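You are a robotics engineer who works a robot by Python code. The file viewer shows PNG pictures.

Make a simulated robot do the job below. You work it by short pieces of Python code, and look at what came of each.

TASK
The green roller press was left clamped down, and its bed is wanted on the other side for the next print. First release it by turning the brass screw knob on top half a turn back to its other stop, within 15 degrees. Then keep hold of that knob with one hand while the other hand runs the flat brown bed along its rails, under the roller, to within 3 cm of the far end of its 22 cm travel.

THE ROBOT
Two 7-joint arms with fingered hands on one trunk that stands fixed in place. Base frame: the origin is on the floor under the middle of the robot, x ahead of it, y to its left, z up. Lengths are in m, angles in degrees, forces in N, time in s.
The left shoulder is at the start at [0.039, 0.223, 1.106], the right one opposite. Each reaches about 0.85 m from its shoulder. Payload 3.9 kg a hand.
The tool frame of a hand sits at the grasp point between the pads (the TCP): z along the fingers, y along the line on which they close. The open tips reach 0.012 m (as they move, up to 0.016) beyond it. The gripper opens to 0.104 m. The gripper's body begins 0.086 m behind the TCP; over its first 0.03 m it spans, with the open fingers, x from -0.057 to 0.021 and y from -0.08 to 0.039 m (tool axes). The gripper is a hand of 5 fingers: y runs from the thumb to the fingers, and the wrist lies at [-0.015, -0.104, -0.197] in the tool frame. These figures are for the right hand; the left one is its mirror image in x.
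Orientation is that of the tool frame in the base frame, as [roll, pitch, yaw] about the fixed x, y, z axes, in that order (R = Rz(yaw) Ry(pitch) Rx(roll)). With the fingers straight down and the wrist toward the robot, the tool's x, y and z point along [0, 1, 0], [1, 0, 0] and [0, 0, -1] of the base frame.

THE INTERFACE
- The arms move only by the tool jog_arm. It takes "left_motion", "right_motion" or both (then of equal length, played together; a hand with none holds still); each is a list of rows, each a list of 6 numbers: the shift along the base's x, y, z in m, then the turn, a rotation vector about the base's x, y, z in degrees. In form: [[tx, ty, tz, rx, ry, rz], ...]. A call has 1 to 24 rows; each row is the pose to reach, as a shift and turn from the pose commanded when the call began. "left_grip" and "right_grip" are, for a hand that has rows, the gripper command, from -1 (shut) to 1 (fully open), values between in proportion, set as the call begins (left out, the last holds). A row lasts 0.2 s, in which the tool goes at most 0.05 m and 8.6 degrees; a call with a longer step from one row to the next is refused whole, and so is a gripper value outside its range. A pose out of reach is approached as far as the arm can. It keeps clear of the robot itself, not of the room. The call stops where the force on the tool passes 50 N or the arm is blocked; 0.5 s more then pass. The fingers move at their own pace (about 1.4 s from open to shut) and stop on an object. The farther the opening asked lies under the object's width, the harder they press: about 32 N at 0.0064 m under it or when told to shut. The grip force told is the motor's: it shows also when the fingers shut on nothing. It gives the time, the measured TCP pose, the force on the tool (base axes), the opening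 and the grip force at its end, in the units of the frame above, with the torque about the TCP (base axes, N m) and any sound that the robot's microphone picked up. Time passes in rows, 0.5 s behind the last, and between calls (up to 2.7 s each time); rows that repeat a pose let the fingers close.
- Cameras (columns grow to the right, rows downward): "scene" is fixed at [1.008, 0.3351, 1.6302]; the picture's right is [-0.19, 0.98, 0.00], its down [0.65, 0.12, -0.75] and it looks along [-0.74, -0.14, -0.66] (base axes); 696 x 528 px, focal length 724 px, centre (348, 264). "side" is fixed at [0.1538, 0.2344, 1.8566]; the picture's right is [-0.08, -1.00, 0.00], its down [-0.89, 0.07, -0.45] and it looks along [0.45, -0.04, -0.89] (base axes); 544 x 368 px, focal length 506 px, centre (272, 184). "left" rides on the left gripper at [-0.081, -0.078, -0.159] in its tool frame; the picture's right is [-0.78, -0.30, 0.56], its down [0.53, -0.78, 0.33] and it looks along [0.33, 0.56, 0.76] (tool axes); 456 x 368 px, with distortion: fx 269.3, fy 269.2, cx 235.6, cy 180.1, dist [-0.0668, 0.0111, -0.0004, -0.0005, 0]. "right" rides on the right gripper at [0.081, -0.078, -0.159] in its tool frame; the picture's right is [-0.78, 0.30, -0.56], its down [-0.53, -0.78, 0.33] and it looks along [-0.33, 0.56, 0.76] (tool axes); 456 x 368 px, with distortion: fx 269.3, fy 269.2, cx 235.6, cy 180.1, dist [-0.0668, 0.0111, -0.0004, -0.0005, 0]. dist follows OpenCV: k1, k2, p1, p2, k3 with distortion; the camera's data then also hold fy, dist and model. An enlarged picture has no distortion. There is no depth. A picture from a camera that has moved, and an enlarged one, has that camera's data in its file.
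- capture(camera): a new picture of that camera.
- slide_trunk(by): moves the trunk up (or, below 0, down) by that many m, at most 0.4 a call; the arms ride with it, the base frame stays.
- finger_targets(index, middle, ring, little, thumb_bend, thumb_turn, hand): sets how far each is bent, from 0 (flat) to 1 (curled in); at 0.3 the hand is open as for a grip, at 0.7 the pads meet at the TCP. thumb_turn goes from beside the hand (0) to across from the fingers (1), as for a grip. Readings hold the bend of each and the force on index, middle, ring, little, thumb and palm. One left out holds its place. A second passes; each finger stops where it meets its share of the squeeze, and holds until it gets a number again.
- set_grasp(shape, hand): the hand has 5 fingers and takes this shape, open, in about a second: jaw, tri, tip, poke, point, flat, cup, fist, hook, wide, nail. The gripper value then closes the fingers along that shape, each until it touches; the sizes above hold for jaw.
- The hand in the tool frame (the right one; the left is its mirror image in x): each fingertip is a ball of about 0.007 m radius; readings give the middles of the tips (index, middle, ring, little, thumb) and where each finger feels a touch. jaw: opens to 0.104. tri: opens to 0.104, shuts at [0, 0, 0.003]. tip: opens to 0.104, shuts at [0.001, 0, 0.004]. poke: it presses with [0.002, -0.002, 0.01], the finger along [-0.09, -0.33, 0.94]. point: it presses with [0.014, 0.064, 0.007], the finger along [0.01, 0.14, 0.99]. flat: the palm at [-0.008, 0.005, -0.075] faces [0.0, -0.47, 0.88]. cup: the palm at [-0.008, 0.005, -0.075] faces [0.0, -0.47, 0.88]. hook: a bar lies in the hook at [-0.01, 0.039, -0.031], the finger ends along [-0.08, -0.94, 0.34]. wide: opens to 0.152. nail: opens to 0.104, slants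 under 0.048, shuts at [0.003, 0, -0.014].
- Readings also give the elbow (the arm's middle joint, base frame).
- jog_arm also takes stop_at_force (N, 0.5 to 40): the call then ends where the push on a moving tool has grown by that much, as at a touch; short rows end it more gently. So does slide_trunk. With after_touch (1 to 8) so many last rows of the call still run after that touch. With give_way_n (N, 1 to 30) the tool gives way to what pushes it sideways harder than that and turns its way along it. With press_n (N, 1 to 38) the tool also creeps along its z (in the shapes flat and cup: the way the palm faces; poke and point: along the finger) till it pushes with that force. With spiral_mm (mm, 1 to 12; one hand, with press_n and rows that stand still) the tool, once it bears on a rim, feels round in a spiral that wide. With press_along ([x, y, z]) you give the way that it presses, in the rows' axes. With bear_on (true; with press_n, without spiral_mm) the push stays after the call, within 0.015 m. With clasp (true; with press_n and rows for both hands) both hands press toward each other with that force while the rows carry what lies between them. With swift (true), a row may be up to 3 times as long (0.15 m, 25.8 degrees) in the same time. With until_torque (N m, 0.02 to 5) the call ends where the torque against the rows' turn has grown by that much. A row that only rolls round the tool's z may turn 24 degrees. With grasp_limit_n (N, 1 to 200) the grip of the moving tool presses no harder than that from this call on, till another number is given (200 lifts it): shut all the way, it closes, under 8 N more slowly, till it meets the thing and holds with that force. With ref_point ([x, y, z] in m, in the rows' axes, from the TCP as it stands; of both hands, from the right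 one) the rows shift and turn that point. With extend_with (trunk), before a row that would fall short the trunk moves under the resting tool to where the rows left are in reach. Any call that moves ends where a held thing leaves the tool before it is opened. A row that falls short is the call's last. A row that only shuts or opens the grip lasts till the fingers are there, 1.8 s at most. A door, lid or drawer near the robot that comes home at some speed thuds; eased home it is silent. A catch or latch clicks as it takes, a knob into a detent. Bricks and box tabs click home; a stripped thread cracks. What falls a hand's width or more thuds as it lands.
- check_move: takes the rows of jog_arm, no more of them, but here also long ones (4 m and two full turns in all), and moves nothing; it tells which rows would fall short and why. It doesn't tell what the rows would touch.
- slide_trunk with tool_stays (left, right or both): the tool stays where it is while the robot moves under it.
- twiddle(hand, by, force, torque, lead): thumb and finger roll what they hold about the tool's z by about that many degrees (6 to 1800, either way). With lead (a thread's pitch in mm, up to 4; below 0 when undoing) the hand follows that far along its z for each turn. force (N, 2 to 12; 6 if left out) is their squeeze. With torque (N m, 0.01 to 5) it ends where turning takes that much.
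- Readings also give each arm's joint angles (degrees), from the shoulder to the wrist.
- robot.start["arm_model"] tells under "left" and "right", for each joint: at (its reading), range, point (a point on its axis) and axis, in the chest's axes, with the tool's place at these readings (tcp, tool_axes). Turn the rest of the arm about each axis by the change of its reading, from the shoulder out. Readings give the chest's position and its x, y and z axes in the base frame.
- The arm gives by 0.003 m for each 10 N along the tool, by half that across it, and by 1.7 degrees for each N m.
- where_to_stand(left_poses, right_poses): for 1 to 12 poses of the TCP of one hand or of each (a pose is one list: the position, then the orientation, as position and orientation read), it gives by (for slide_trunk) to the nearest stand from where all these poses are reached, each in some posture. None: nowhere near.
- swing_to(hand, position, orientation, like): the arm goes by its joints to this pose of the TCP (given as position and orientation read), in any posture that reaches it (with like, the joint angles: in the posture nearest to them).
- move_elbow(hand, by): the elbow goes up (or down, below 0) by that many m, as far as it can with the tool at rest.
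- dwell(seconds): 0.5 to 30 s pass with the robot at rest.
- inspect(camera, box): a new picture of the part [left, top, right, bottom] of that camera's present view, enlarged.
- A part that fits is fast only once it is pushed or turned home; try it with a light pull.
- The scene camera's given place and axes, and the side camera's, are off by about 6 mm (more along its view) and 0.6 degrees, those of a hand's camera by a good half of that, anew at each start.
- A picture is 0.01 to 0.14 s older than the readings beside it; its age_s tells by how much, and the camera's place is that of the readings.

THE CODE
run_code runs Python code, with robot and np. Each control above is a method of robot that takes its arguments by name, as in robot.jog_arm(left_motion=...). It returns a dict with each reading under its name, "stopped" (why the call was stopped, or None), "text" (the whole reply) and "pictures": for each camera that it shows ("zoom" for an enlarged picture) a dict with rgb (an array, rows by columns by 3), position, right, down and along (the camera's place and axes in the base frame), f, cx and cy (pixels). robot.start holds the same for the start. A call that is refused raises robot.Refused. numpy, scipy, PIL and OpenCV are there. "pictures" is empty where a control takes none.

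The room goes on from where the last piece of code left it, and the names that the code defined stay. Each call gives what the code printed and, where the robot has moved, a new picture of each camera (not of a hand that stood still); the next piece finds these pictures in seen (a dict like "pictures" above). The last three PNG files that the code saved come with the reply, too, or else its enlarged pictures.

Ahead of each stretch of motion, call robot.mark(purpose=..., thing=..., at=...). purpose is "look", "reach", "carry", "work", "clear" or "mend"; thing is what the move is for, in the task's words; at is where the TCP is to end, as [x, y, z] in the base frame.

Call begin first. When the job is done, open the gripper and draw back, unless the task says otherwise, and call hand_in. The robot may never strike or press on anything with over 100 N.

Request:
begin()

```text
The code runs in /workdir/runs/start0.
t: 0.0
left_position: [0.311, 0.406, 1.2959]
left_orientation: [-179.9, 0.2, 89.9]
left_wrist_force: [-0.3, 1.2, 0.1]
left_moment: [0.0, 0.04, 0.0]
left_width: 0.1037
left_gripper_force: 0.0
left_shape: jaw
left_bend: [0.3, 0.3, 0.3, 0.3, 0.3, 0.97]
left_finger forces: [0.0, 0.0, 0.0, 0.0, 0.1, 0.0]
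left_fingertips: [[-0.005, 0.0589, 0.0028], [0.0118, 0.0582, 0.0039], [0.0281, 0.0597, 0.0003], [0.043, 0.0571, -0.0181], [-0.0005, -0.0585, 0.0017]]
left_joint angles: [24.6, 123.6, 28.1, 91.9, 122.1, -94.6, 16.7]
left_elbow: [-0.0022, 0.4884, 1.2931]
right_position: [0.3689, -0.0, 1.2314]
right_orientation: [-180.0, -0.1, 90.0]
right_wrist_force: [0.3, -0.2, -0.2]
right_moment: [-0.02, -0.03, -0.02]
right_width: 0.1036
right_gripper_force: 0.1
right_shape: jaw
right_bend: [0.3, 0.3, 0.3, 0.3, 0.3, 0.97]
right_finger forces: [0.0, 0.0, 0.1, 0.0, 0.0, 0.0]
right_fingertips: [[0.0058, 0.0587, 0.003], [-0.0112, 0.0587, 0.0041], [-0.028, 0.0597, -0.0007], [-0.0427, 0.0569, -0.0196], [0.0008, -0.0587, 0.0022]]
right_joint angles: [144.5, 18.5, -82.2, 97.8, -77.2, 99.6, -98.8]
right_elbow: [0.2442, -0.306, 1.3471]
trunk travel left (down, up): [-0.225, 0.166]
chest position: [-0.0015, 0.0009, 1.1091]
chest axes: [[0.995, 0.0002, -0.1], [-0.0004, 1.0, -0.0017], [0.1, 0.0017, 0.995]]
at 0 s; pictures: scene, right, left, side
```

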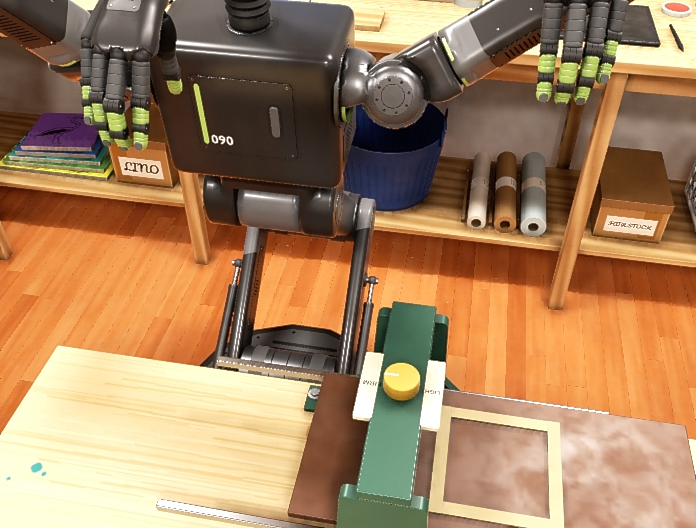

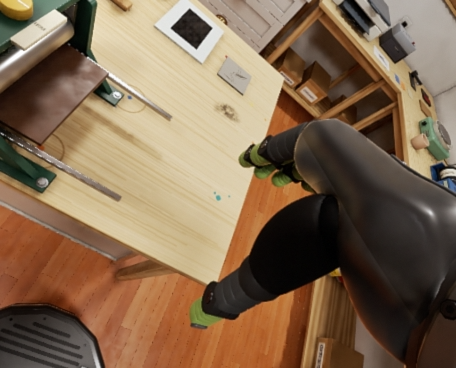

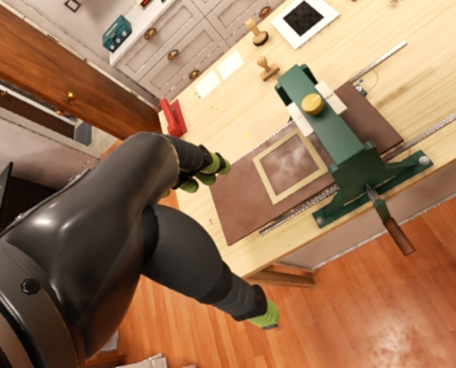

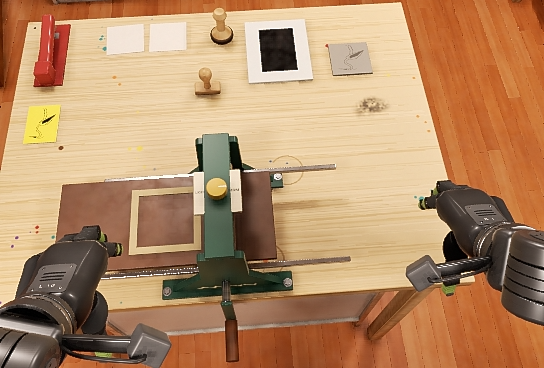

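```python
import numpy as np, json
from PIL import Image
print(robot.start.keys())
for k,p in robot.start['pictures'].items():
    print(k, {kk:(vv if kk!='rgb' else vv.shape) for kk,vv in p.items()})
print(robot.start['arm_model'])
a=robot.inspect(camera='scene', box=[330,290,480,450])
b=robot.inspect(camera='side', box=[170,120,290,240])
c=robot.inspect(camera='left', box=[260,50,380,170])
```

```text
dict_keys(['stopped', 'text', 't', 'left_position', 'left_orientation', 'left_wrist_force', 'left_moment', 'left_width', 'left_gripper_force', 'left_shape', 'left_bend', 'left_finger forces', 'left_fingertips', 'left_joint angles', 'left_elbow', 'right_position', 'right_orientation', 'right_wrist_force', 'right_moment', 'right_width', 'right_gripper_force', 'right_shape', 'right_bend', 'right_finger forces', 'right_fingertips', 'right_joint angles', 'right_elbow', 'trunk travel left (down, up)', 'chest position', 'chest axes', 'pictures', 'arm_model'])
scene {'position': array([1.008 , 0.3351, 1.6302]), 'right': array([-0.1859,  0.9826,  0.    ]), 'down': array([ 0.6515,  0.1233, -0.7486]), 'along': array([-0.7355, -0.1392, -0.6631]), 'f': 724.5, 'cx': 348.0, 'cy': 264.0, 'age_s': 0.111, 'rgb': (528, 696, 3)}
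right {'position': array([0.2912, 0.0816, 1.3907]), 'right': array([ 0.2964, -0.7766,  0.556 ]), 'down': array([-0.7772, -0.5344, -0.3322]), 'along': array([ 0.555 , -0.3336, -0.762 ]), 'f': 269.3, 'cx': 235.6, 'cy': 180.1, 'fy': 269.2, 'dist': array([-0.0668,  0.0111, -0.0004, -0.0005,  0.    ]), 'model': 'radial', 'age_s': 0.033, 'rgb': (368, 456, 3)}
left {'position': array([0.2323, 0.3265, 1.4547]), 'right': array([-0.2989, -0.7758, -0.5555]), 'down': array([-0.7758,  0.5366, -0.3319]), 'along': array([ 0.5556,  0.3318, -0.7623]), 'f': 269.3, 'cx': 235.6, 'cy': 180.1, 'fy': 269.2, 'dist': array([-0.0668,  0.0111, -0.0004, -0.0005,  0.    ]), 'model': 'radial', 'age_s': 0.018, 'rgb': (368, 456, 3)}
side {'position': array([0.1538, 0.2344, 1.8566]), 'right': array([-0.079 , -0.9969,  0.    ]), 'down': array([-0.8917,  0.0706, -0.4471]), 'along': array([ 0.4457, -0.0353, -0.8945]), 'f': 505.5, 'cx': 272.0, 'cy': 184.0, 'age_s': 0.085, 'rgb': (368, 544, 3)}
{'left': {'at': [24.58, 123.64, 28.06, 91.88, 122.14, -94.62, 16.68], 'range': [[-66.0, 170.0], [-23.0, 147.0], [-147.0, 147.0], [2.0, 144.0], [-164.0, 164.0], [-115.0, 115.0], [-172.0, 172.0]], 'point': [[0.0401, 0.1517, 0.0009], [0.0401, 0.2212, 0.001], [0.0174, 0.303, 0.0506], [-0.0227, 0.4884, 0.181], [0.0358, 0.4769, 0.2598], [0.1688, 0.4175, 0.4049], [0.2061, 0.4176, 0.3645]], 'axis': [[0.0002, -1.0, -0.0016], [0.9094, -0.0005, 0.4158], [0.2305, -0.8316, -0.5052], [0.7332, 0.4898, -0.4717], [-0.6469, 0.2889, -0.7057], [-0.2127, -0.9571, -0.1968], [-0.6778, -0.0005, 0.7353]], 'slides': [False, False, False, False, False, False, False], 'tcp': [0.2922, 0.4027, 0.2189], 'tool_axes': [[0.0017, 1.0, 0.0023], [0.9951, -0.0019, 0.0988], [0.0988, 0.0021, -0.9951]]}, 'right': {'at': [144.5, 18.54, -82.24, 97.79, -77.22,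 99.64, -98.8], 'range': [[-66.0, 170.0], [-23.0, 147.0], [-147.0, 147.0], [2.0, 144.0], [-164.0, 164.0], [-115.0, 115.0], [-172.0, 172.0]], 'point': [[0.0401, -0.1554, 0.0004], [0.0401, -0.2249, 0.0002], [0.0943, -0.2563, 0.076], [0.222, -0.3107, 0.2596], [0.2329, -0.2203, 0.298], [0.2324, -0.0201, 0.345], [0.2697, -0.02, 0.3046]], 'axis': [[0.0002, -1.0, -0.0016], [0.814, 0.0011, -0.5809], [0.5508, -0.3192, 0.7712], [-0.8315, -0.1291, 0.5404], [-0.0024, 0.9735, 0.2288], [-0.7257, 0.1557, -0.6702], [0.6787, 0.0023, -0.7344]], 'slides': [False, False, False, False, False, False, False], 'tcp': [0.3561, -0.0045, 0.1593], 'tool_axes': [[0.0005, 1.0, 0.0036], [0.995, -0.0009, 0.1001], [0.1001, 0.0035, -0.995]]}}
at 0 s; pictures: 002_zoom.png, 003_zoom.png, 004_zoom.png
```

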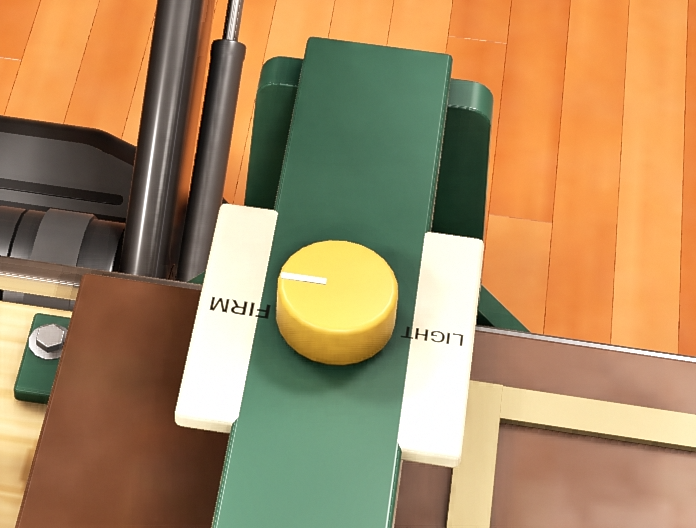

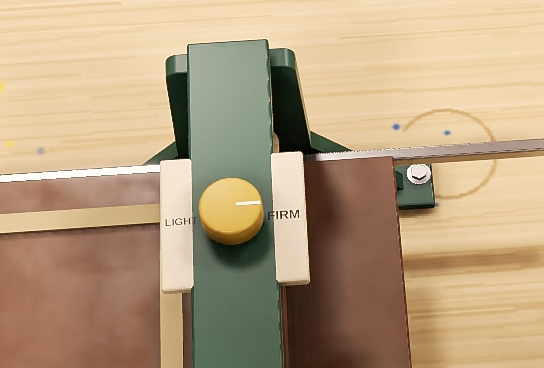

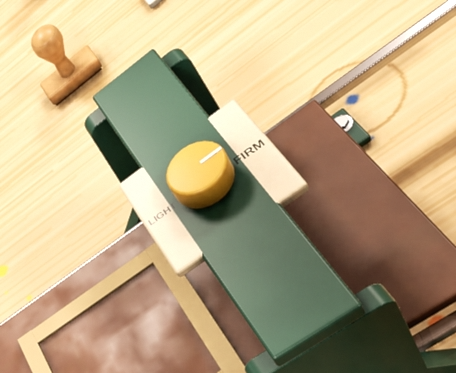

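```python
import cv2
Z={}
Z['sc_knob']=a['pictures']['zoom']; Z['si_knob']=b['pictures']['zoom']; Z['l_knob']=c['pictures']['zoom']
for k,p in Z.items():
    print(k, {kk:(vv if kk!='rgb' else vv.shape) for kk,vv in p.items()})
Z['l_all']=robot.inspect(camera='left', box=[190,30,456,280])['pictures']['zoom']
Z['r_all']=robot.inspect(camera='right', box=[0,0,230,220])['pictures']['zoom']
Z['si_all']=robot.inspect(camera='side', box=[40,120,380,368])['pictures']['zoom']
for k,p in Z.items():
    print(k, {kk:(vv if kk!='rgb' else vv.shape) for kk,vv in p.items() if kk in('f','cx','cy','rgb')})
```

```text
sc_knob {'position': array([1.008 , 0.3351, 1.6302]), 'right': array([-0.1859,  0.9826,  0.    ]), 'down': array([ 0.6515,  0.1233, -0.7486]), 'along': array([-0.7355, -0.1392, -0.6631]), 'f': 2390.9, 'cx': 159.9, 'cy': -85.8, 'age_s': 0.111, 'rgb': (528, 696, 3)}
si_knob {'position': array([0.1538, 0.2344, 1.8566]), 'right': array([-0.079 , -0.9969,  0.    ]), 'down': array([-0.8917,  0.0706, -0.4471]), 'along': array([ 0.4457, -0.0353, -0.8945]), 'f': 1550.3, 'cx': 400.8, 'cy': 196.3, 'age_s': 0.085, 'rgb': (368, 544, 3)}
l_knob {'position': array([0.2323, 0.3265, 1.4547]), 'right': array([-0.2989, -0.7758, -0.5555]), 'down': array([-0.7758,  0.5366, -0.3319]), 'along': array([ 0.5556,  0.3318, -0.7623]), 'f': 805.6, 'cx': -32.3, 'cy': 402.8, 'age_s': 0.018, 'rgb': (373, 456, 3)}
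sc_knob {'f': 2390.9, 'cx': 159.9, 'cy': -85.8, 'rgb': (528, 696, 3)}
si_knob {'f': 1550.3, 'cx': 400.8, 'cy': 196.3, 'rgb': (368, 544, 3)}
l_knob {'f': 805.6, 'cx': -32.3, 'cy': 402.8, 'rgb': (373, 456, 3)}
l_all {'f': 378.0, 'cx': 98.2, 'cy': 224.2, 'rgb': (373, 456, 3)}
r_all {'f': 425.7, 'cx': 402.6, 'cy': 305.9, 'rgb': (373, 456, 3)}
si_all {'f': 750.1, 'cx': 364.0, 'cy': 95.0, 'rgb': (368, 544, 3)}
at 0 s; pictures: 005_zoom.png, 006_zoom.png, 007_zoom.png
```

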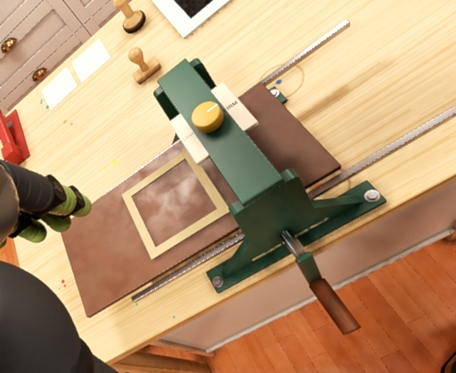

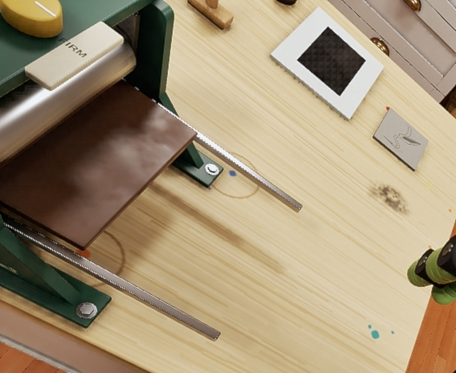

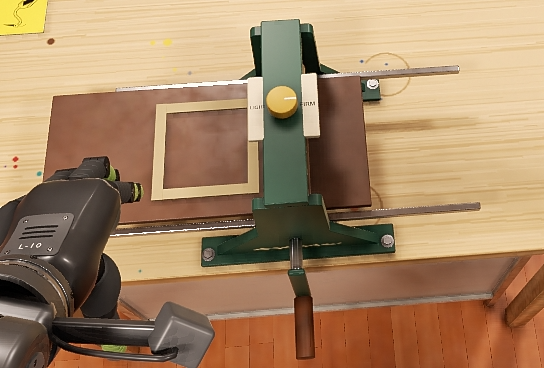

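```python
Z['sc_left']=robot.inspect(camera='scene', box=[480,370,696,528])['pictures']['zoom']
Z['sc_right']=robot.inspect(camera='scene', box=[140,350,380,528])['pictures']['zoom']
Z['l_left']=robot.inspect(camera='left', box=[195,130,335,255])['pictures']['zoom']
```

```text
at 0 s; pictures: 008_zoom.png, 009_zoom.png, 010_zoom.png
```

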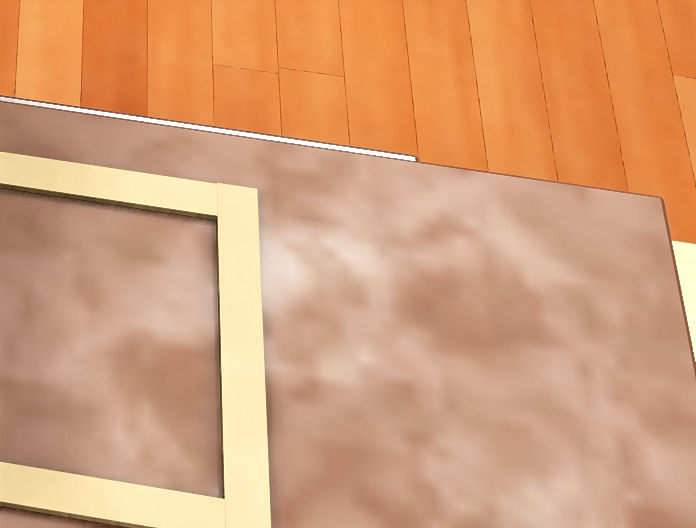

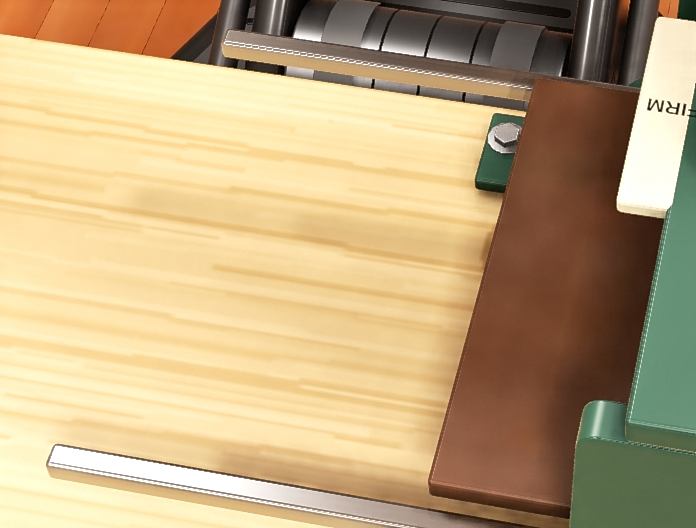

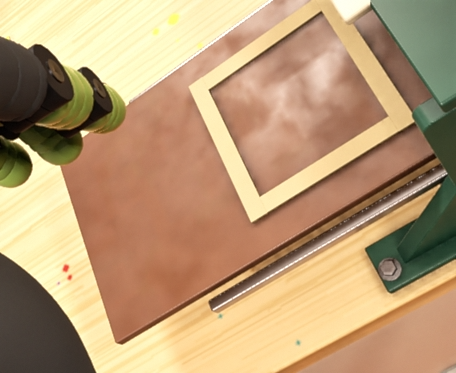

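```python
Z['si_left']=robot.inspect(camera='side', box=[40,165,210,290])['pictures']['zoom']
Z['l_crank']=robot.inspect(camera='left', box=[300,120,450,260])['pictures']['zoom']
Z['r_press']=robot.inspect(camera='right', box=[0,0,130,160])['pictures']['zoom']
```

```text
at 0 s; pictures: 011_zoom.png, 012_zoom.png, 013_zoom.png
```

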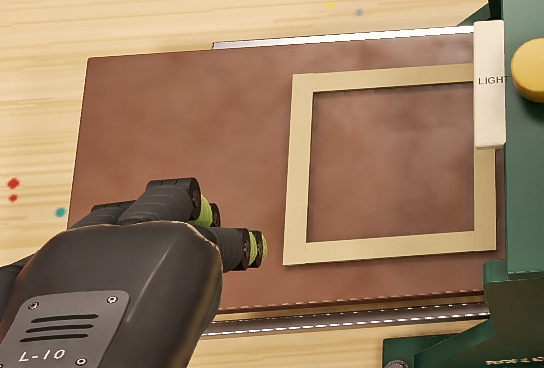

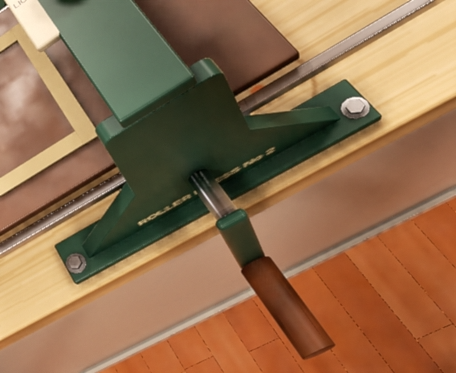

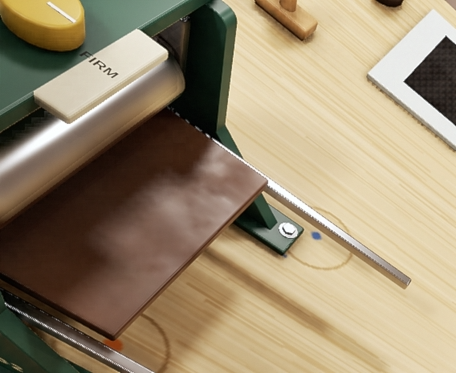

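```python
def ray(p,u,v):
    if 'dist' in p and p.get('dist') is not None:
        K=np.array([[p['f'],0,p['cx']],[0,p.get('fy',p['f']),p['cy']],[0,0,1]])
        x,y=cv2.undistortPoints(np.array([[[u,v]]],float),K,np.array(p['dist'],float))[0,0]
    else:
        x=(u-p['cx'])/p['f']; y=(v-p['cy'])/p['f']
    d=np.array(p['along'])+x*np.array(p['right'])+y*np.array(p['down'])
    return np.array(p['position'],float), d/np.linalg.norm(d)
def proj(p,X):
    X=np.array(X,float)-p['position']
    x=X@p['right']/(X@p['along']); y=X@p['down']/(X@p['along'])
    if 'dist' in p and p.get('dist') is not None:
        k1,k2,p1,p2,k3=p['dist']; r2=x*x+y*y; s=1+k1*r2+k2*r2*r2
        x,y=x*s+2*p1*x*y+p2*(r2+2*x*x), y*s+p1*(r2+2*y*y)+2*p2*x*y
    return np.array([p['cx']+p['f']*x,p['cy']+p.get('fy',p['f'])*y])
def tri(obs):
    A=np.zeros((3,3));b=np.zeros(3);R=[]
    for k,u,v in obs:
        o,d=ray(Z[k] if isinstance(k,str) else k,u,v);M=np.eye(3)-np.outer(d,d);A+=M;b+=M@o;R.append((o,M))
    X=np.linalg.solve(A,b)
    return X,[round(float(np.linalg.norm(M@(X-o))),4) for o,M in R]
def onz(k,u,v,z):
    o,d=ray(Z[k] if isinstance(k,str) else k,u,v); return o+d*(z-o[2])/d[2]
np.set_printoptions(precision=4,suppress=True)
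OBS={
'knob_top':[('sc_knob',337,286),('si_knob',231,207),('l_knob',200,168)],
'mark_in':[('sc_knob',327,281),('si_knob',236,203),('l_knob',200,161)],
'mark_out':[('sc_knob',281,276),('si_knob',261,202),('l_knob',221,148)],
'bed_R_far':[('sc_right',429,484),('si_knob',394,156),('l_knob',314,100),('r_press',267,181)],
'bed_R_near':[('sc_right',537,79),('si_all',371,205),('l_crank',299,53),('r_press',116,335)],
'bed_L_near':[('sc_left',662,198),('l_left',117,342)],
'frame_L_near':[('sc_left',258,188),('l_left',252,221),('si_left',283,264)],
'frame_L_far':[('l_left',189,87),('si_left',293,74)],
'rail_far_R':[('sc_right',52,455),('r_press',409,281),('si_all',459,69),('l_all',348,21)],
'rail_near_R':[('sc_right',226,37),('r_all',219,334),('si_all',480,206)],
'bolt_near_R':[('sc_right',506,135),('l_crank',354,106),('si_all',388,240),('r_all',87,310)],
'bridge_near_R':[('sc_knob',308,38),('si_all',308,202),('l_crank',193,73)],
'bridge_near_L':[('sc_knob',452,55),('si_all',265,205),('l_crank',122,124)],
'bridge_far_R':[('si_knob',268,40),('l_knob',154,49)],
'bridge_far_L':[('si_knob',188,43),('l_knob',94,97)],
'crank_end':[('si_all',305,358),('l_crank',318,352)],
}
P={}
for k,o in OBS.items():
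    P[k],r=tri(o); print(k,P[k],r)
print(onz('si_left',88,57,P['bed_R_far'][2]))
```

```text
knob_top [0.547  0.3017 1.0763] [0.0005, 0.0041, 0.0041]
mark_in [0.5482 0.299  1.0794] [0.0007, 0.0046, 0.0048]
mark_out [0.548  0.2855 1.0782] [0.0008, 0.0048, 0.0052]
bed_R_far [0.6413 0.2056 0.953 ] [0.0022, 0.0081, 0.005, 0.0042]
bed_R_near [0.4573 0.2048 0.9533] [0.0019, 0.008, 0.005, 0.0049]
bed_L_near [0.458  0.6173 0.9563] [0.0013, 0.0013]
frame_L_near [0.4805 0.4782 0.9576] [0.0007, 0.0043, 0.0043]
frame_L_far [0.5949 0.4704 0.987 ] [0.0027, 0.0027]
rail_far_R [0.6496 0.0674 0.9408] [0.0024, 0.0062, 0.0097, 0.0056]
rail_near_R [0.4488 0.0648 0.9417] [0.0011, 0.0071, 0.0075]
bolt_near_R [0.4309 0.1841 0.8782] [0.0027, 0.0067, 0.0075, 0.0029]
bridge_near_R [0.4287 0.2778 1.0606] [0.0012, 0.0057, 0.0062]
bridge_near_L [0.4272 0.3259 1.0598] [0.0005, 0.0043, 0.0046]
bridge_far_R [0.6606 0.2788 1.0664] [0.0048, 0.0048]
bridge_far_L [0.6613 0.3262 1.0666] [0.004, 0.004]
crank_end [0.3079 0.306  0.7309] [0.005, 0.005]
[0.6363 0.616  0.953 ]
at 0 s; pictures: none, as the robot has not moved
```

```python
from scipy.spatial.transform import Rotation as Rot
from scipy.optimize import least_squares
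S=robot.start
def Rrpy(o): return Rot.from_euler('xyz',o,degrees=True).as_matrix()
def rpy(R): return Rot.from_matrix(R).as_euler('xyz',degrees=True)
def chest(r): return np.array(r['chest position']), np.array(r['chest axes']).T
def fk(hand,q,ch,full=False):
    m=S['arm_model'][hand]
    R=np.eye(3);t=np.zeros(3);pts=[]
    for i in range(7):
        a=np.array(m['axis'][i]);a=a/np.linalg.norm(a);p=np.array(m['point'][i])
        pts.append(R@p+t)
        Ri=Rot.from_rotvec(a*np.radians(q[i]-m['at'][i])).as_matrix()
        t=t+R@(p-Ri@p);R=R@Ri
    pos=R@np.array(m['tcp'])+t; Rt=R@np.array(m['tool_axes']).T
    c,C=ch
    if full: return c+C@pos, C@Rt, [c+C@p for p in pts]
    return c+C@pos, C@Rt
ch0=chest(S)
for h in('left','right'):
    p,R,pts=fk(h,S[h+'_joint angles'],ch0,True);print(p,rpy(R));print(np.array(pts))
def rows_to(r,hand,poses):
    p0=np.array(r[hand+'_position']);R0=Rrpy(r[hand+'_orientation'])
    return [list(np.array(p)-p0)+list(Rot.from_matrix(R@R0.T).as_rotvec(degrees=True)) for p,R in poses]
def down(yaw): return Rrpy([180,0,yaw])
K=np.array([0.547,0.302,1.078])
for y0 in (-60,-40,-20,0,20):
    poses=[(K+[0,0,0.06],down(y0))]+[(K,down(y0+d)) for d in range(0,181,20)]
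    print(y0, robot.check_move(left_motion=rows_to(S,'left',poses))['text'])
```

```text
[0.311  0.404  1.2971] [179.9947  -0.0192  89.9058]
[[ 0.0384  0.1526  1.1057]
 [ 0.0384  0.2221  1.1057]
 [ 0.0208  0.304   1.1571]
 [-0.0062  0.4897  1.2904]
 [ 0.0598  0.4783  1.3631]
 [ 0.2066  0.4191  1.4944]
 [ 0.2397  0.4192  1.4505]]
[ 0.3684 -0.0028  1.232 ] [179.9936  -0.124   90.0611]
[[ 0.0385 -0.1545  1.1058]
 [ 0.0385 -0.224   1.1057]
 [ 0.1    -0.2552  1.1757]
 [ 0.2455 -0.3091  1.3458]
 [ 0.26   -0.2186  1.3827]
 [ 0.2639 -0.0183  1.4292]
 [ 0.297  -0.0182  1.3852]]
-60 left hand would fall short: row 1, 2, 3, 4 (row 1: joint 2, 5, 6 at its end (1 is at the shoulder); short by 0.078 m and 38.0 degrees; another posture of the arm reaches the last pose; with extend_with the robot looks for a place from which the rows are in reach)
left fingertips at the last pose, as now bent (base frame): [[0.601, 0.326, 1.076], [0.593, 0.341, 1.075], [0.585, 0.356, 1.079], [0.575, 0.367, 1.098], [0.496, 0.272, 1.077]]
-40 left hand would fall short: row 1, 2, 3 (row 1: joint 2, 6 at its end (1 is at the shoulder); short by 0.047 m and 20.0 degrees; another posture of the arm reaches the last pose; with extend_with the robot looks for a place from which the rows are in reach)
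left fingertips at the last pose, as now bent (base frame): [[0.589, 0.342, 1.076], [0.577, 0.354, 1.075], [0.565, 0.366, 1.079], [0.551, 0.373, 1.098], [0.51, 0.257, 1.077]]
-20 left hand would fall short: row 1, 2 (row 1: joint 2, 6 at its end (1 is at the shoulder); short by 0.015 m and 5.0 degrees; another posture of the arm reaches the last pose; with extend_with the robot looks for a place from which the rows are in reach)
left fingertips at the last pose, as now bent (base frame): [[0.573, 0.354, 1.076], [0.557, 0.361, 1.075], [0.542, 0.368, 1.079], [0.527, 0.37, 1.098], [0.527, 0.246, 1.077]]
0 left hand would fall short: row 11 (row 11: joint 2, 6 at its end (1 is at the shoulder); short by 0.001 m and 5.0 degrees; another posture of the arm reaches the last pose; with extend_with the robot looks for a place from which the rows are in reach)
left fingertips at the last pose, as now bent (base frame): [[0.553, 0.36, 1.076], [0.536, 0.361, 1.075], [0.519, 0.362, 1.079], [0.505, 0.359, 1.098], [0.547, 0.243, 1.077]]
20 left hand would fall short: row 10, 11 (row 10: joint 2, 6 at its end (1 is at the shoulder); short by 0.001 m and 5.0 degrees; another posture of the arm reaches the last pose; with extend_with the robot looks for a place from which the rows are in reach)
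left fingertips at the last pose, as now bent (base frame): [[0.533, 0.358, 1.076], [0.517, 0.353, 1.075], [0.501, 0.349, 1.079], [0.488, 0.341, 1.098], [0.568, 0.246, 1.077]]
at 0 s; pictures: scene, side
```

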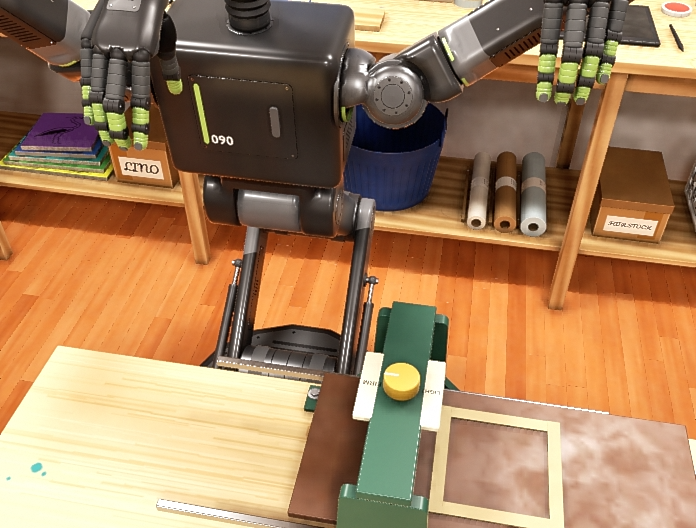

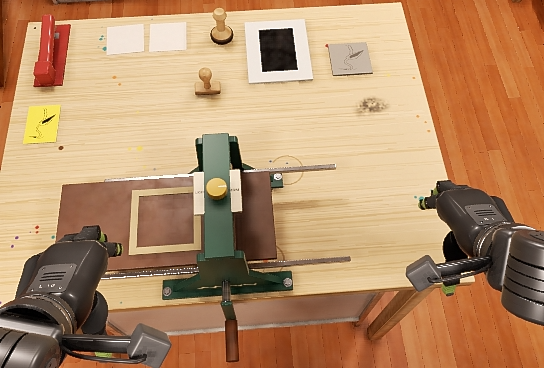

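```python
def ik(hand,p,R,q0,ch,wq=0.0005,wm=0.0):
    rg=np.array(S['arm_model'][hand]['range'])
    mid=rg.mean(1);half=(rg[:,1]-rg[:,0])/2
    def f(q):
        pp,RR=fk(hand,q,ch)
        mar=np.minimum(q-rg[:,0],rg[:,1]-q)
        return np.r_[(pp-p)*100, Rot.from_matrix(RR@R.T).as_rotvec()*20, wq*(q-q0), wm*np.maximum(0,25-mar)]
    s=least_squares(f,np.clip(q0,rg[:,0]+.1,rg[:,1]-.1),bounds=(rg[:,0],rg[:,1]))
    q=s.x;pp,RR=fk(hand,q,ch)
    return q,np.linalg.norm(pp-p),np.degrees(np.linalg.norm(Rot.from_matrix(RR@R.T).as_rotvec())),np.minimum(q-rg[:,0],rg[:,1]-q).min()
np.set_printoptions(precision=3,suppress=True,linewidth=200)
for dz in (0,0.06,0.12):
    ch=(ch0[0]+[0,0,dz],ch0[1])
    print('dz',dz)
    for seq in (range(90,-61,-30),range(90,211,30)):
        q=np.array(S['left_joint angles'])
        for y in seq:
            q,e,er,m=ik('left',K,down(y),q,ch,wm=0.002)
            print(y,q.round(0),round(e,3),round(er,1),round(m,1),fk('left',q,ch,True)[2][3])
print(robot.where_to_stand(left_poses=[list(K)+[180,0,y] for y in (-20,20,60,100,140,180)])['text'])
```

```text
dz 0
90 [-31. 129.  46.  97.  98. -58.  40.] 0.0 0.0 17.8 [0.179 0.467 1.273]
60 [-41. 124.  59.  88. 114. -60.  -4.] 0.0 0.0 23.4 [0.188 0.485 1.232]
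30 [-46. 128.  59.  73. 138. -70. -46.] 0.0 0.0 18.5 [0.216 0.468 1.232]
0 [-56. 137.  66.  54. 146. -92. -78.] 0.0 0.0 9.5 [0.265 0.43  1.22 ]
-30 [ -64.  147.   79.   37.  137. -115. -104.] 0.005 1.6 0.0 [0.307 0.384 1.201]
-60 [ -57.  147.   63.   48.  141. -115. -131.] 0.024 8.9 0.0 [0.295 0.386 1.229]
90 [-31. 129.  46.  97.  98. -58.  40.] 0.0 0.0 17.8 [0.179 0.467 1.273]
120 [-41. 132.  61.  97.  82. -81.  75.] 0.0 0.0 15.0 [0.215 0.454 1.257]
150 [-43. 142.  60.  90.  85. -96. 101.] 0.0 0.0 5.3 [0.248 0.412 1.273]
180 [ -53.  147.   70.   78.   85. -115.  123.] 0.003 1.2 0.0 [0.286 0.385 1.247]
210 [ -50.  147.   63.   73.  100. -115.  148.] 0.022 9.4 0.0 [0.279 0.386 1.258]
dz 0.06
90 [-35. 128.  42. 102.  91. -52.  46.] 0.0 0.0 19.3 [0.186 0.473 1.317]
60 [-42. 122.  51.  93. 113. -50.  -3.] 0.0 0.0 23.8 [0.187 0.49  1.283]
30 [-48. 127.  52.  78. 140. -61. -50.] 0.0 0.0 18.4 [0.214 0.474 1.281]
0 [-58. 135.  61.  60. 147. -84. -81.] 0.0 0.0 7.9 [0.261 0.442 1.264]
-30 [ -65.  147.   65.   40.  146. -108. -110.] 0.0 0.0 0.0 [0.31  0.385 1.25 ]
-60 [ -65.  147.   70.   46.  134. -115. -132.] 0.016 5.7 0.0 [0.31  0.385 1.251]
90 [-35. 128.  42. 102.  91. -52.  46.] 0.0 0.0 19.3 [0.186 0.473 1.317]
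120 [-43. 132.  54. 102.  78. -74.  81.] 0.0 0.0 15.5 [0.218 0.457 1.308]
150 [-48. 140.  57.  95.  81. -92. 107.] 0.0 0.0 6.6 [0.256 0.418 1.314]
180 [ -57.  147.   65.   81.   86. -110.  128.] 0.0 0.0 0.0 [0.294 0.385 1.29 ]
210 [ -59.  147.   66.   74.   96. -115.  151.] 0.015 6.2 0.0 [0.298 0.385 1.282]
dz 0.12
90 [-41. 127.  41. 104.  81. -46.  53.] 0.0 0.0 20.4 [0.198 0.477 1.356]
60 [-45. 123.  44.  96. 111. -40.  -3.] 0.0 0.0 21.3 [0.194 0.49  1.335]
30 [-51. 127.  47.  81. 141. -53. -54.] 0.0 0.0 14.8 [0.219 0.477 1.327]
0 [-62. 134.  56.  63. 149. -77. -86.] 0.0 0.0 4.4 [0.263 0.447 1.308]
-30 [ -66.  147.   52.   44.  154.  -99. -115.] 0.0 0.0 0.0 [0.31  0.389 1.303]
-60 [ -66.  147.   58.   49.  140. -107. -136.] 0.016 5.0 0.0 [0.311 0.386 1.305]
90 [-41. 127.  41. 104.  81. -46.  53.] 0.0 0.0 20.4 [0.198 0.477 1.356]
120 [-46. 132.  47. 105.  73. -67.  89.] 0.0 0.0 14.5 [0.229 0.454 1.359]
150 [-51. 141.  52.  97.  78. -85. 113.] 0.0 0.0 6.0 [0.267 0.416 1.359]
180 [ -60.  147.   60.   84.   85. -103.  133.] 0.0 0.0 0.0 [0.302 0.386 1.333]
210 [ -66.  147.   69.   74.   92. -114.  154.] 0.013 4.0 0.0 [0.311 0.385 1.308]
by: None
at 0 s; pictures: scene, side
```

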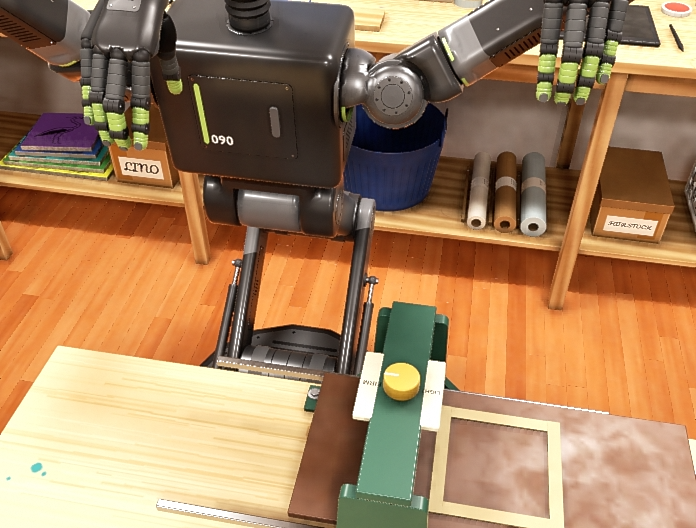

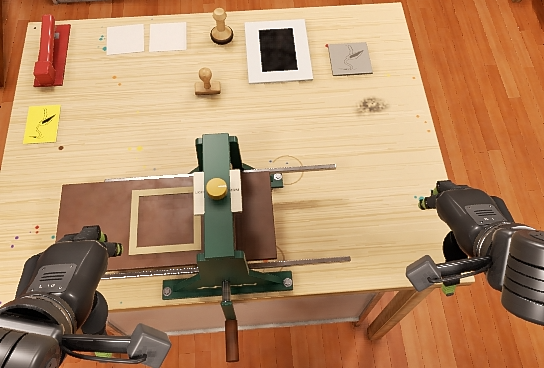

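```python
def Rz(a): return Rot.from_euler('z',a,degrees=True).as_matrix()
def Rx(a): return Rot.from_euler('x',a,degrees=True).as_matrix()
def Ry(a): return Rot.from_euler('y',a,degrees=True).as_matrix()
Rthumbup=np.array([[1,0,0],[0,0,-1],[0,1,0]],float).T
Rthumbdn=np.array([[-1,0,0],[0,0,1],[0,1,0]],float).T
rng=np.random.default_rng(0)
ch=(ch0[0]+[0,0,0.08],ch0[1])
rg=np.array(S['arm_model']['right']['range'])
for name,R0 in (('up',Rthumbup),('dn',Rx(-35)@Rthumbdn)):
  for a in (0,-25,-50):
    R=Rz(a)@R0
    print(name,a,rpy(R))
    sols=[]
    for t in range(8):
        q0=np.array(S['right_joint angles']) if t==0 else rng.uniform(rg[:,0],rg[:,1])
        q,e,er,m=ik('right',np.array([0.54,0.225,0.949]),R,q0,ch,wm=0.002)
        if e<0.002 and er<1:
            q2,e2,er2,m2=ik('right',np.array([0.54,0.005,0.949]),R,q,ch,wm=0.002)
            print('  ',t,q.round(0),round(m),fk('right',q,ch,True)[2][3],'->',q2.round(0),round(e2,3),round(m2),fk('right',q2,ch,True)[2][3])
for ys in ((-20,70,160),(-15,75,165),(-10,80,170),(-20,80,170),(-25,80,165)):
    print(ys,robot.where_to_stand(left_poses=[list(K)+[180,0,y] for y in ys])['text'])
```

```text
up 0 [-90.   0.   0.]
   0 [ 80.   3. -89.  61. -65.  41. -51.] 26 [ 0.354 -0.219  1.097] -> [ 76.  35. -83.  81. -59.  50. -64.] 0.0 58 [ 0.304 -0.395  1.095]
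   1 [  99.   -3. -125.   61.   -5.   28.  -82.] 20 [ 0.365 -0.19   1.19 ] -> [ 100.   30. -123.   81.  -14.   36.  -91.] 0.0 24 [ 0.33  -0.373  1.199]
   5 [  59.   -5.  -49.   61. -106.   65.  -49.] 18 [ 0.308 -0.178  1.004] -> [ 51.  22. -38.  81. -94.  77. -57.] 0.0 38 [ 0.268 -0.335  0.979]
   7 [ 68.  -0. -66.  61. -90.  54. -47.] 23 [ 0.332 -0.205  1.04 ] -> [ 61.  30. -57.  81. -79.  64. -58.] 0.0 51 [ 0.284 -0.374  1.028]
up -25 [-90.   0. -25.]
   0 [  61.    2.  -67.   80. -131.   49.    2.] 25 [ 0.311 -0.216  1.004] -> [  54.   35.  -58.  102. -110.   49.  -15.] 0.0 42 [ 0.253 -0.399  1.009]
   3 [ 110.   -9. -136.   80.  164.    7.  139.] 0 [ 0.354 -0.16   1.25 ] -> [ 108.   31. -133.  102.  140.    0.  135.] 0.0 14 [ 0.324 -0.379  1.235]
   4 [  79.    5.  -92.   80. -123.   32.   21.] 28 [ 0.353 -0.234  1.091] -> [  79.   41.  -92.  102. -101.   28.   -5.] 0.0 42 [ 0.289 -0.422  1.109]
up -50 [-90.   0. -50.]
   0 [  75.   -2.  -91.   84. -156.   56.   62.] 8 [ 0.344 -0.191  1.07 ] -> [  68.   36.  -82.  113. -151.   50.   49.] 0.0 13 [ 0.285 -0.398  1.057]
   4 [  54.   -7.  -66.   84.   13.  -63. -144.] 16 [ 0.284 -0.167  0.976] -> [  51.   31.  -62.  113.   30.  -58. -148.] 0.0 24 [ 0.252 -0.378  0.99 ]
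   6 [  73.   -2.  -88.   84. -156.   56.   60.] 8 [ 0.34  -0.191  1.06 ] -> [  66.   35.  -80.  113. -151.   51.   47.] 0.0 13 [ 0.282 -0.397  1.051]
dn 0 [125.   0. 180.]
   0 [  84.   -4. -118.   42. -140.  -51. -128.] 19 [ 0.355 -0.181  1.11 ] -> [  90.   25. -125.   63. -142.  -63. -132.] 0.0 22 [ 0.34  -0.347  1.146]
   7 [ 54. -15. -25.  42. -80.  63.  91.] 8 [ 0.285 -0.133  0.989] -> [ 45.   9. -17.  63. -72.  79.  99.] 0.0 32 [ 0.258 -0.268  0.946]
dn -25 [125.   0. 155.]
   0 [  61.    7.  -77.   73. -148.   -5. -158.] 14 [ 0.309 -0.244  1.002] -> [  70.   41.  -91.   91. -142.  -22. -150.] 0.0 22 [ 0.274 -0.422  1.072]
   3 [ 48.   1. -55.  73. -81.  14. 116.] 24 [ 0.266 -0.214  0.95 ] -> [ 36.  26. -36.  91. -66.  33. 107.] 0.0 49 [ 0.203 -0.356  0.934]
   5 [ 45.  -1. -50.  73.  92. -18. -62.] 22 [ 0.254 -0.201  0.939] -> [ 33.  23. -31.  91. 108. -37. -70.] 0.0 46 [ 0.196 -0.341  0.923]
   7 [ 60.   7. -76.  73.  28.   5.  26.] 30 [ 0.308 -0.243  1.   ] -> [ 66.  40. -85.  91.  28.  20.  38.] 0.0 53 [ 0.267 -0.421  1.057]
dn -50 [125.  -0. 130.]
   1 [  43.   -2.  -63.   83.  142.   27. -113.] 21 [ 0.243 -0.195  0.931] -> [ 44.  36. -63. 107. 142.  20. -93.] 0.0 22 [ 0.215 -0.403  0.974]
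   2 [  72.    3. -100.   83.  -38.  -47.  110.] 26 [ 0.338 -0.219  1.052] -> [  72.   39. -100.  107.  -53.  -38.  122.] 0.0 37 [ 0.28  -0.417  1.077]
   4 [  47.    0.  -69.   83.  140.   30. -104.] 23 [ 0.262 -0.206  0.946] -> [ 45.  36. -65. 107. 140.  20. -91.] 0.0 24 [ 0.217 -0.404  0.978]
(-20, 70, 160) by: None
(-15, 75, 165) by: None
(-10, 80, 170) by: 0.0
(-20, 80, 170) by: None
(-25, 80, 165) by: None
at 0 s; pictures: scene, side
```

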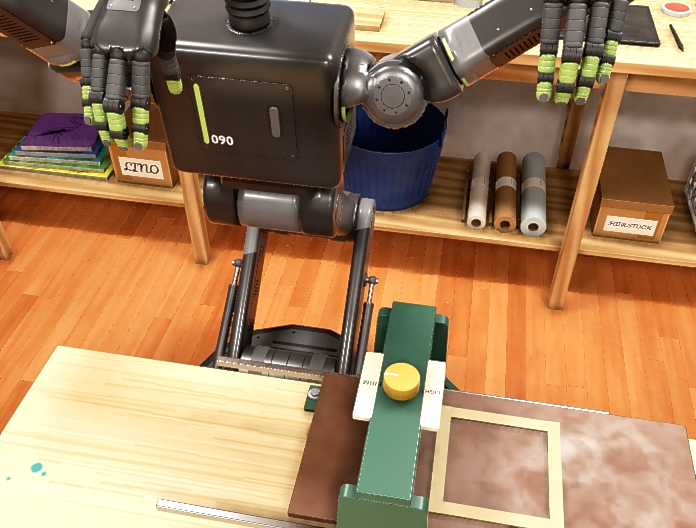

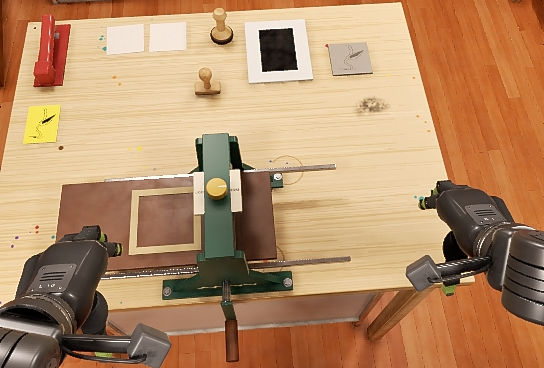

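```python
Z['sc_k6']=robot.inspect(camera='scene', box=[344,338,460,426])['pictures']['zoom']
Z['si_k6']=robot.inspect(camera='side', box=[172,158,263,220])['pictures']['zoom']
Z['l_k6']=robot.inspect(camera='left', box=[275,73,351,135])['pictures']['zoom']
for k in('sc_k6','si_k6','l_k6'):
    im=Image.fromarray(Z[k]['rgb']);im.resize((im.width*2,im.height*2),Image.LANCZOS).save(k+'.png')
for y0 in (-16,-13,-10):
    poses=[(K+[0,0,0.03],down(y0+4)),(K,down(y0))]+[(K,down(y0+d)) for d in list(range(20,181,20))+[183,186,189,192]]
    print(y0, robot.check_move(left_motion=rows_to(S,'left',poses))['text'][:300])
```

```text
-16 every row is in reach
left fingertips at the last pose, as now bent (base frame): [[0.558, 0.359, 1.076], [0.541, 0.361, 1.075], [0.524, 0.364, 1.079], [0.509, 0.362, 1.098], [0.543, 0.243, 1.077]]
-13 left hand would fall short: row 15 (row 15: joint 2, 6 at its end (1 is at the shoulder); short by 0.002 m and 3.0 degrees; another posture of the arm reaches the last pose; with extend_with the robot looks for a place from which the rows are in reach)
left fingertips at the last pose, as now bent (
-10 left hand would fall short: row 14, 15 (row 14: joint 2, 6 at its end (1 is at the shoulder); short by 0.002 m and 3.0 degrees; another posture of the arm reaches the last pose; with extend_with the robot looks for a place from which the rows are in reach)
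left fingertips at the last pose, as now be
at 0 s; pictures: scene, side, sc_k6.png, si_k6.png, l_k6.png
```

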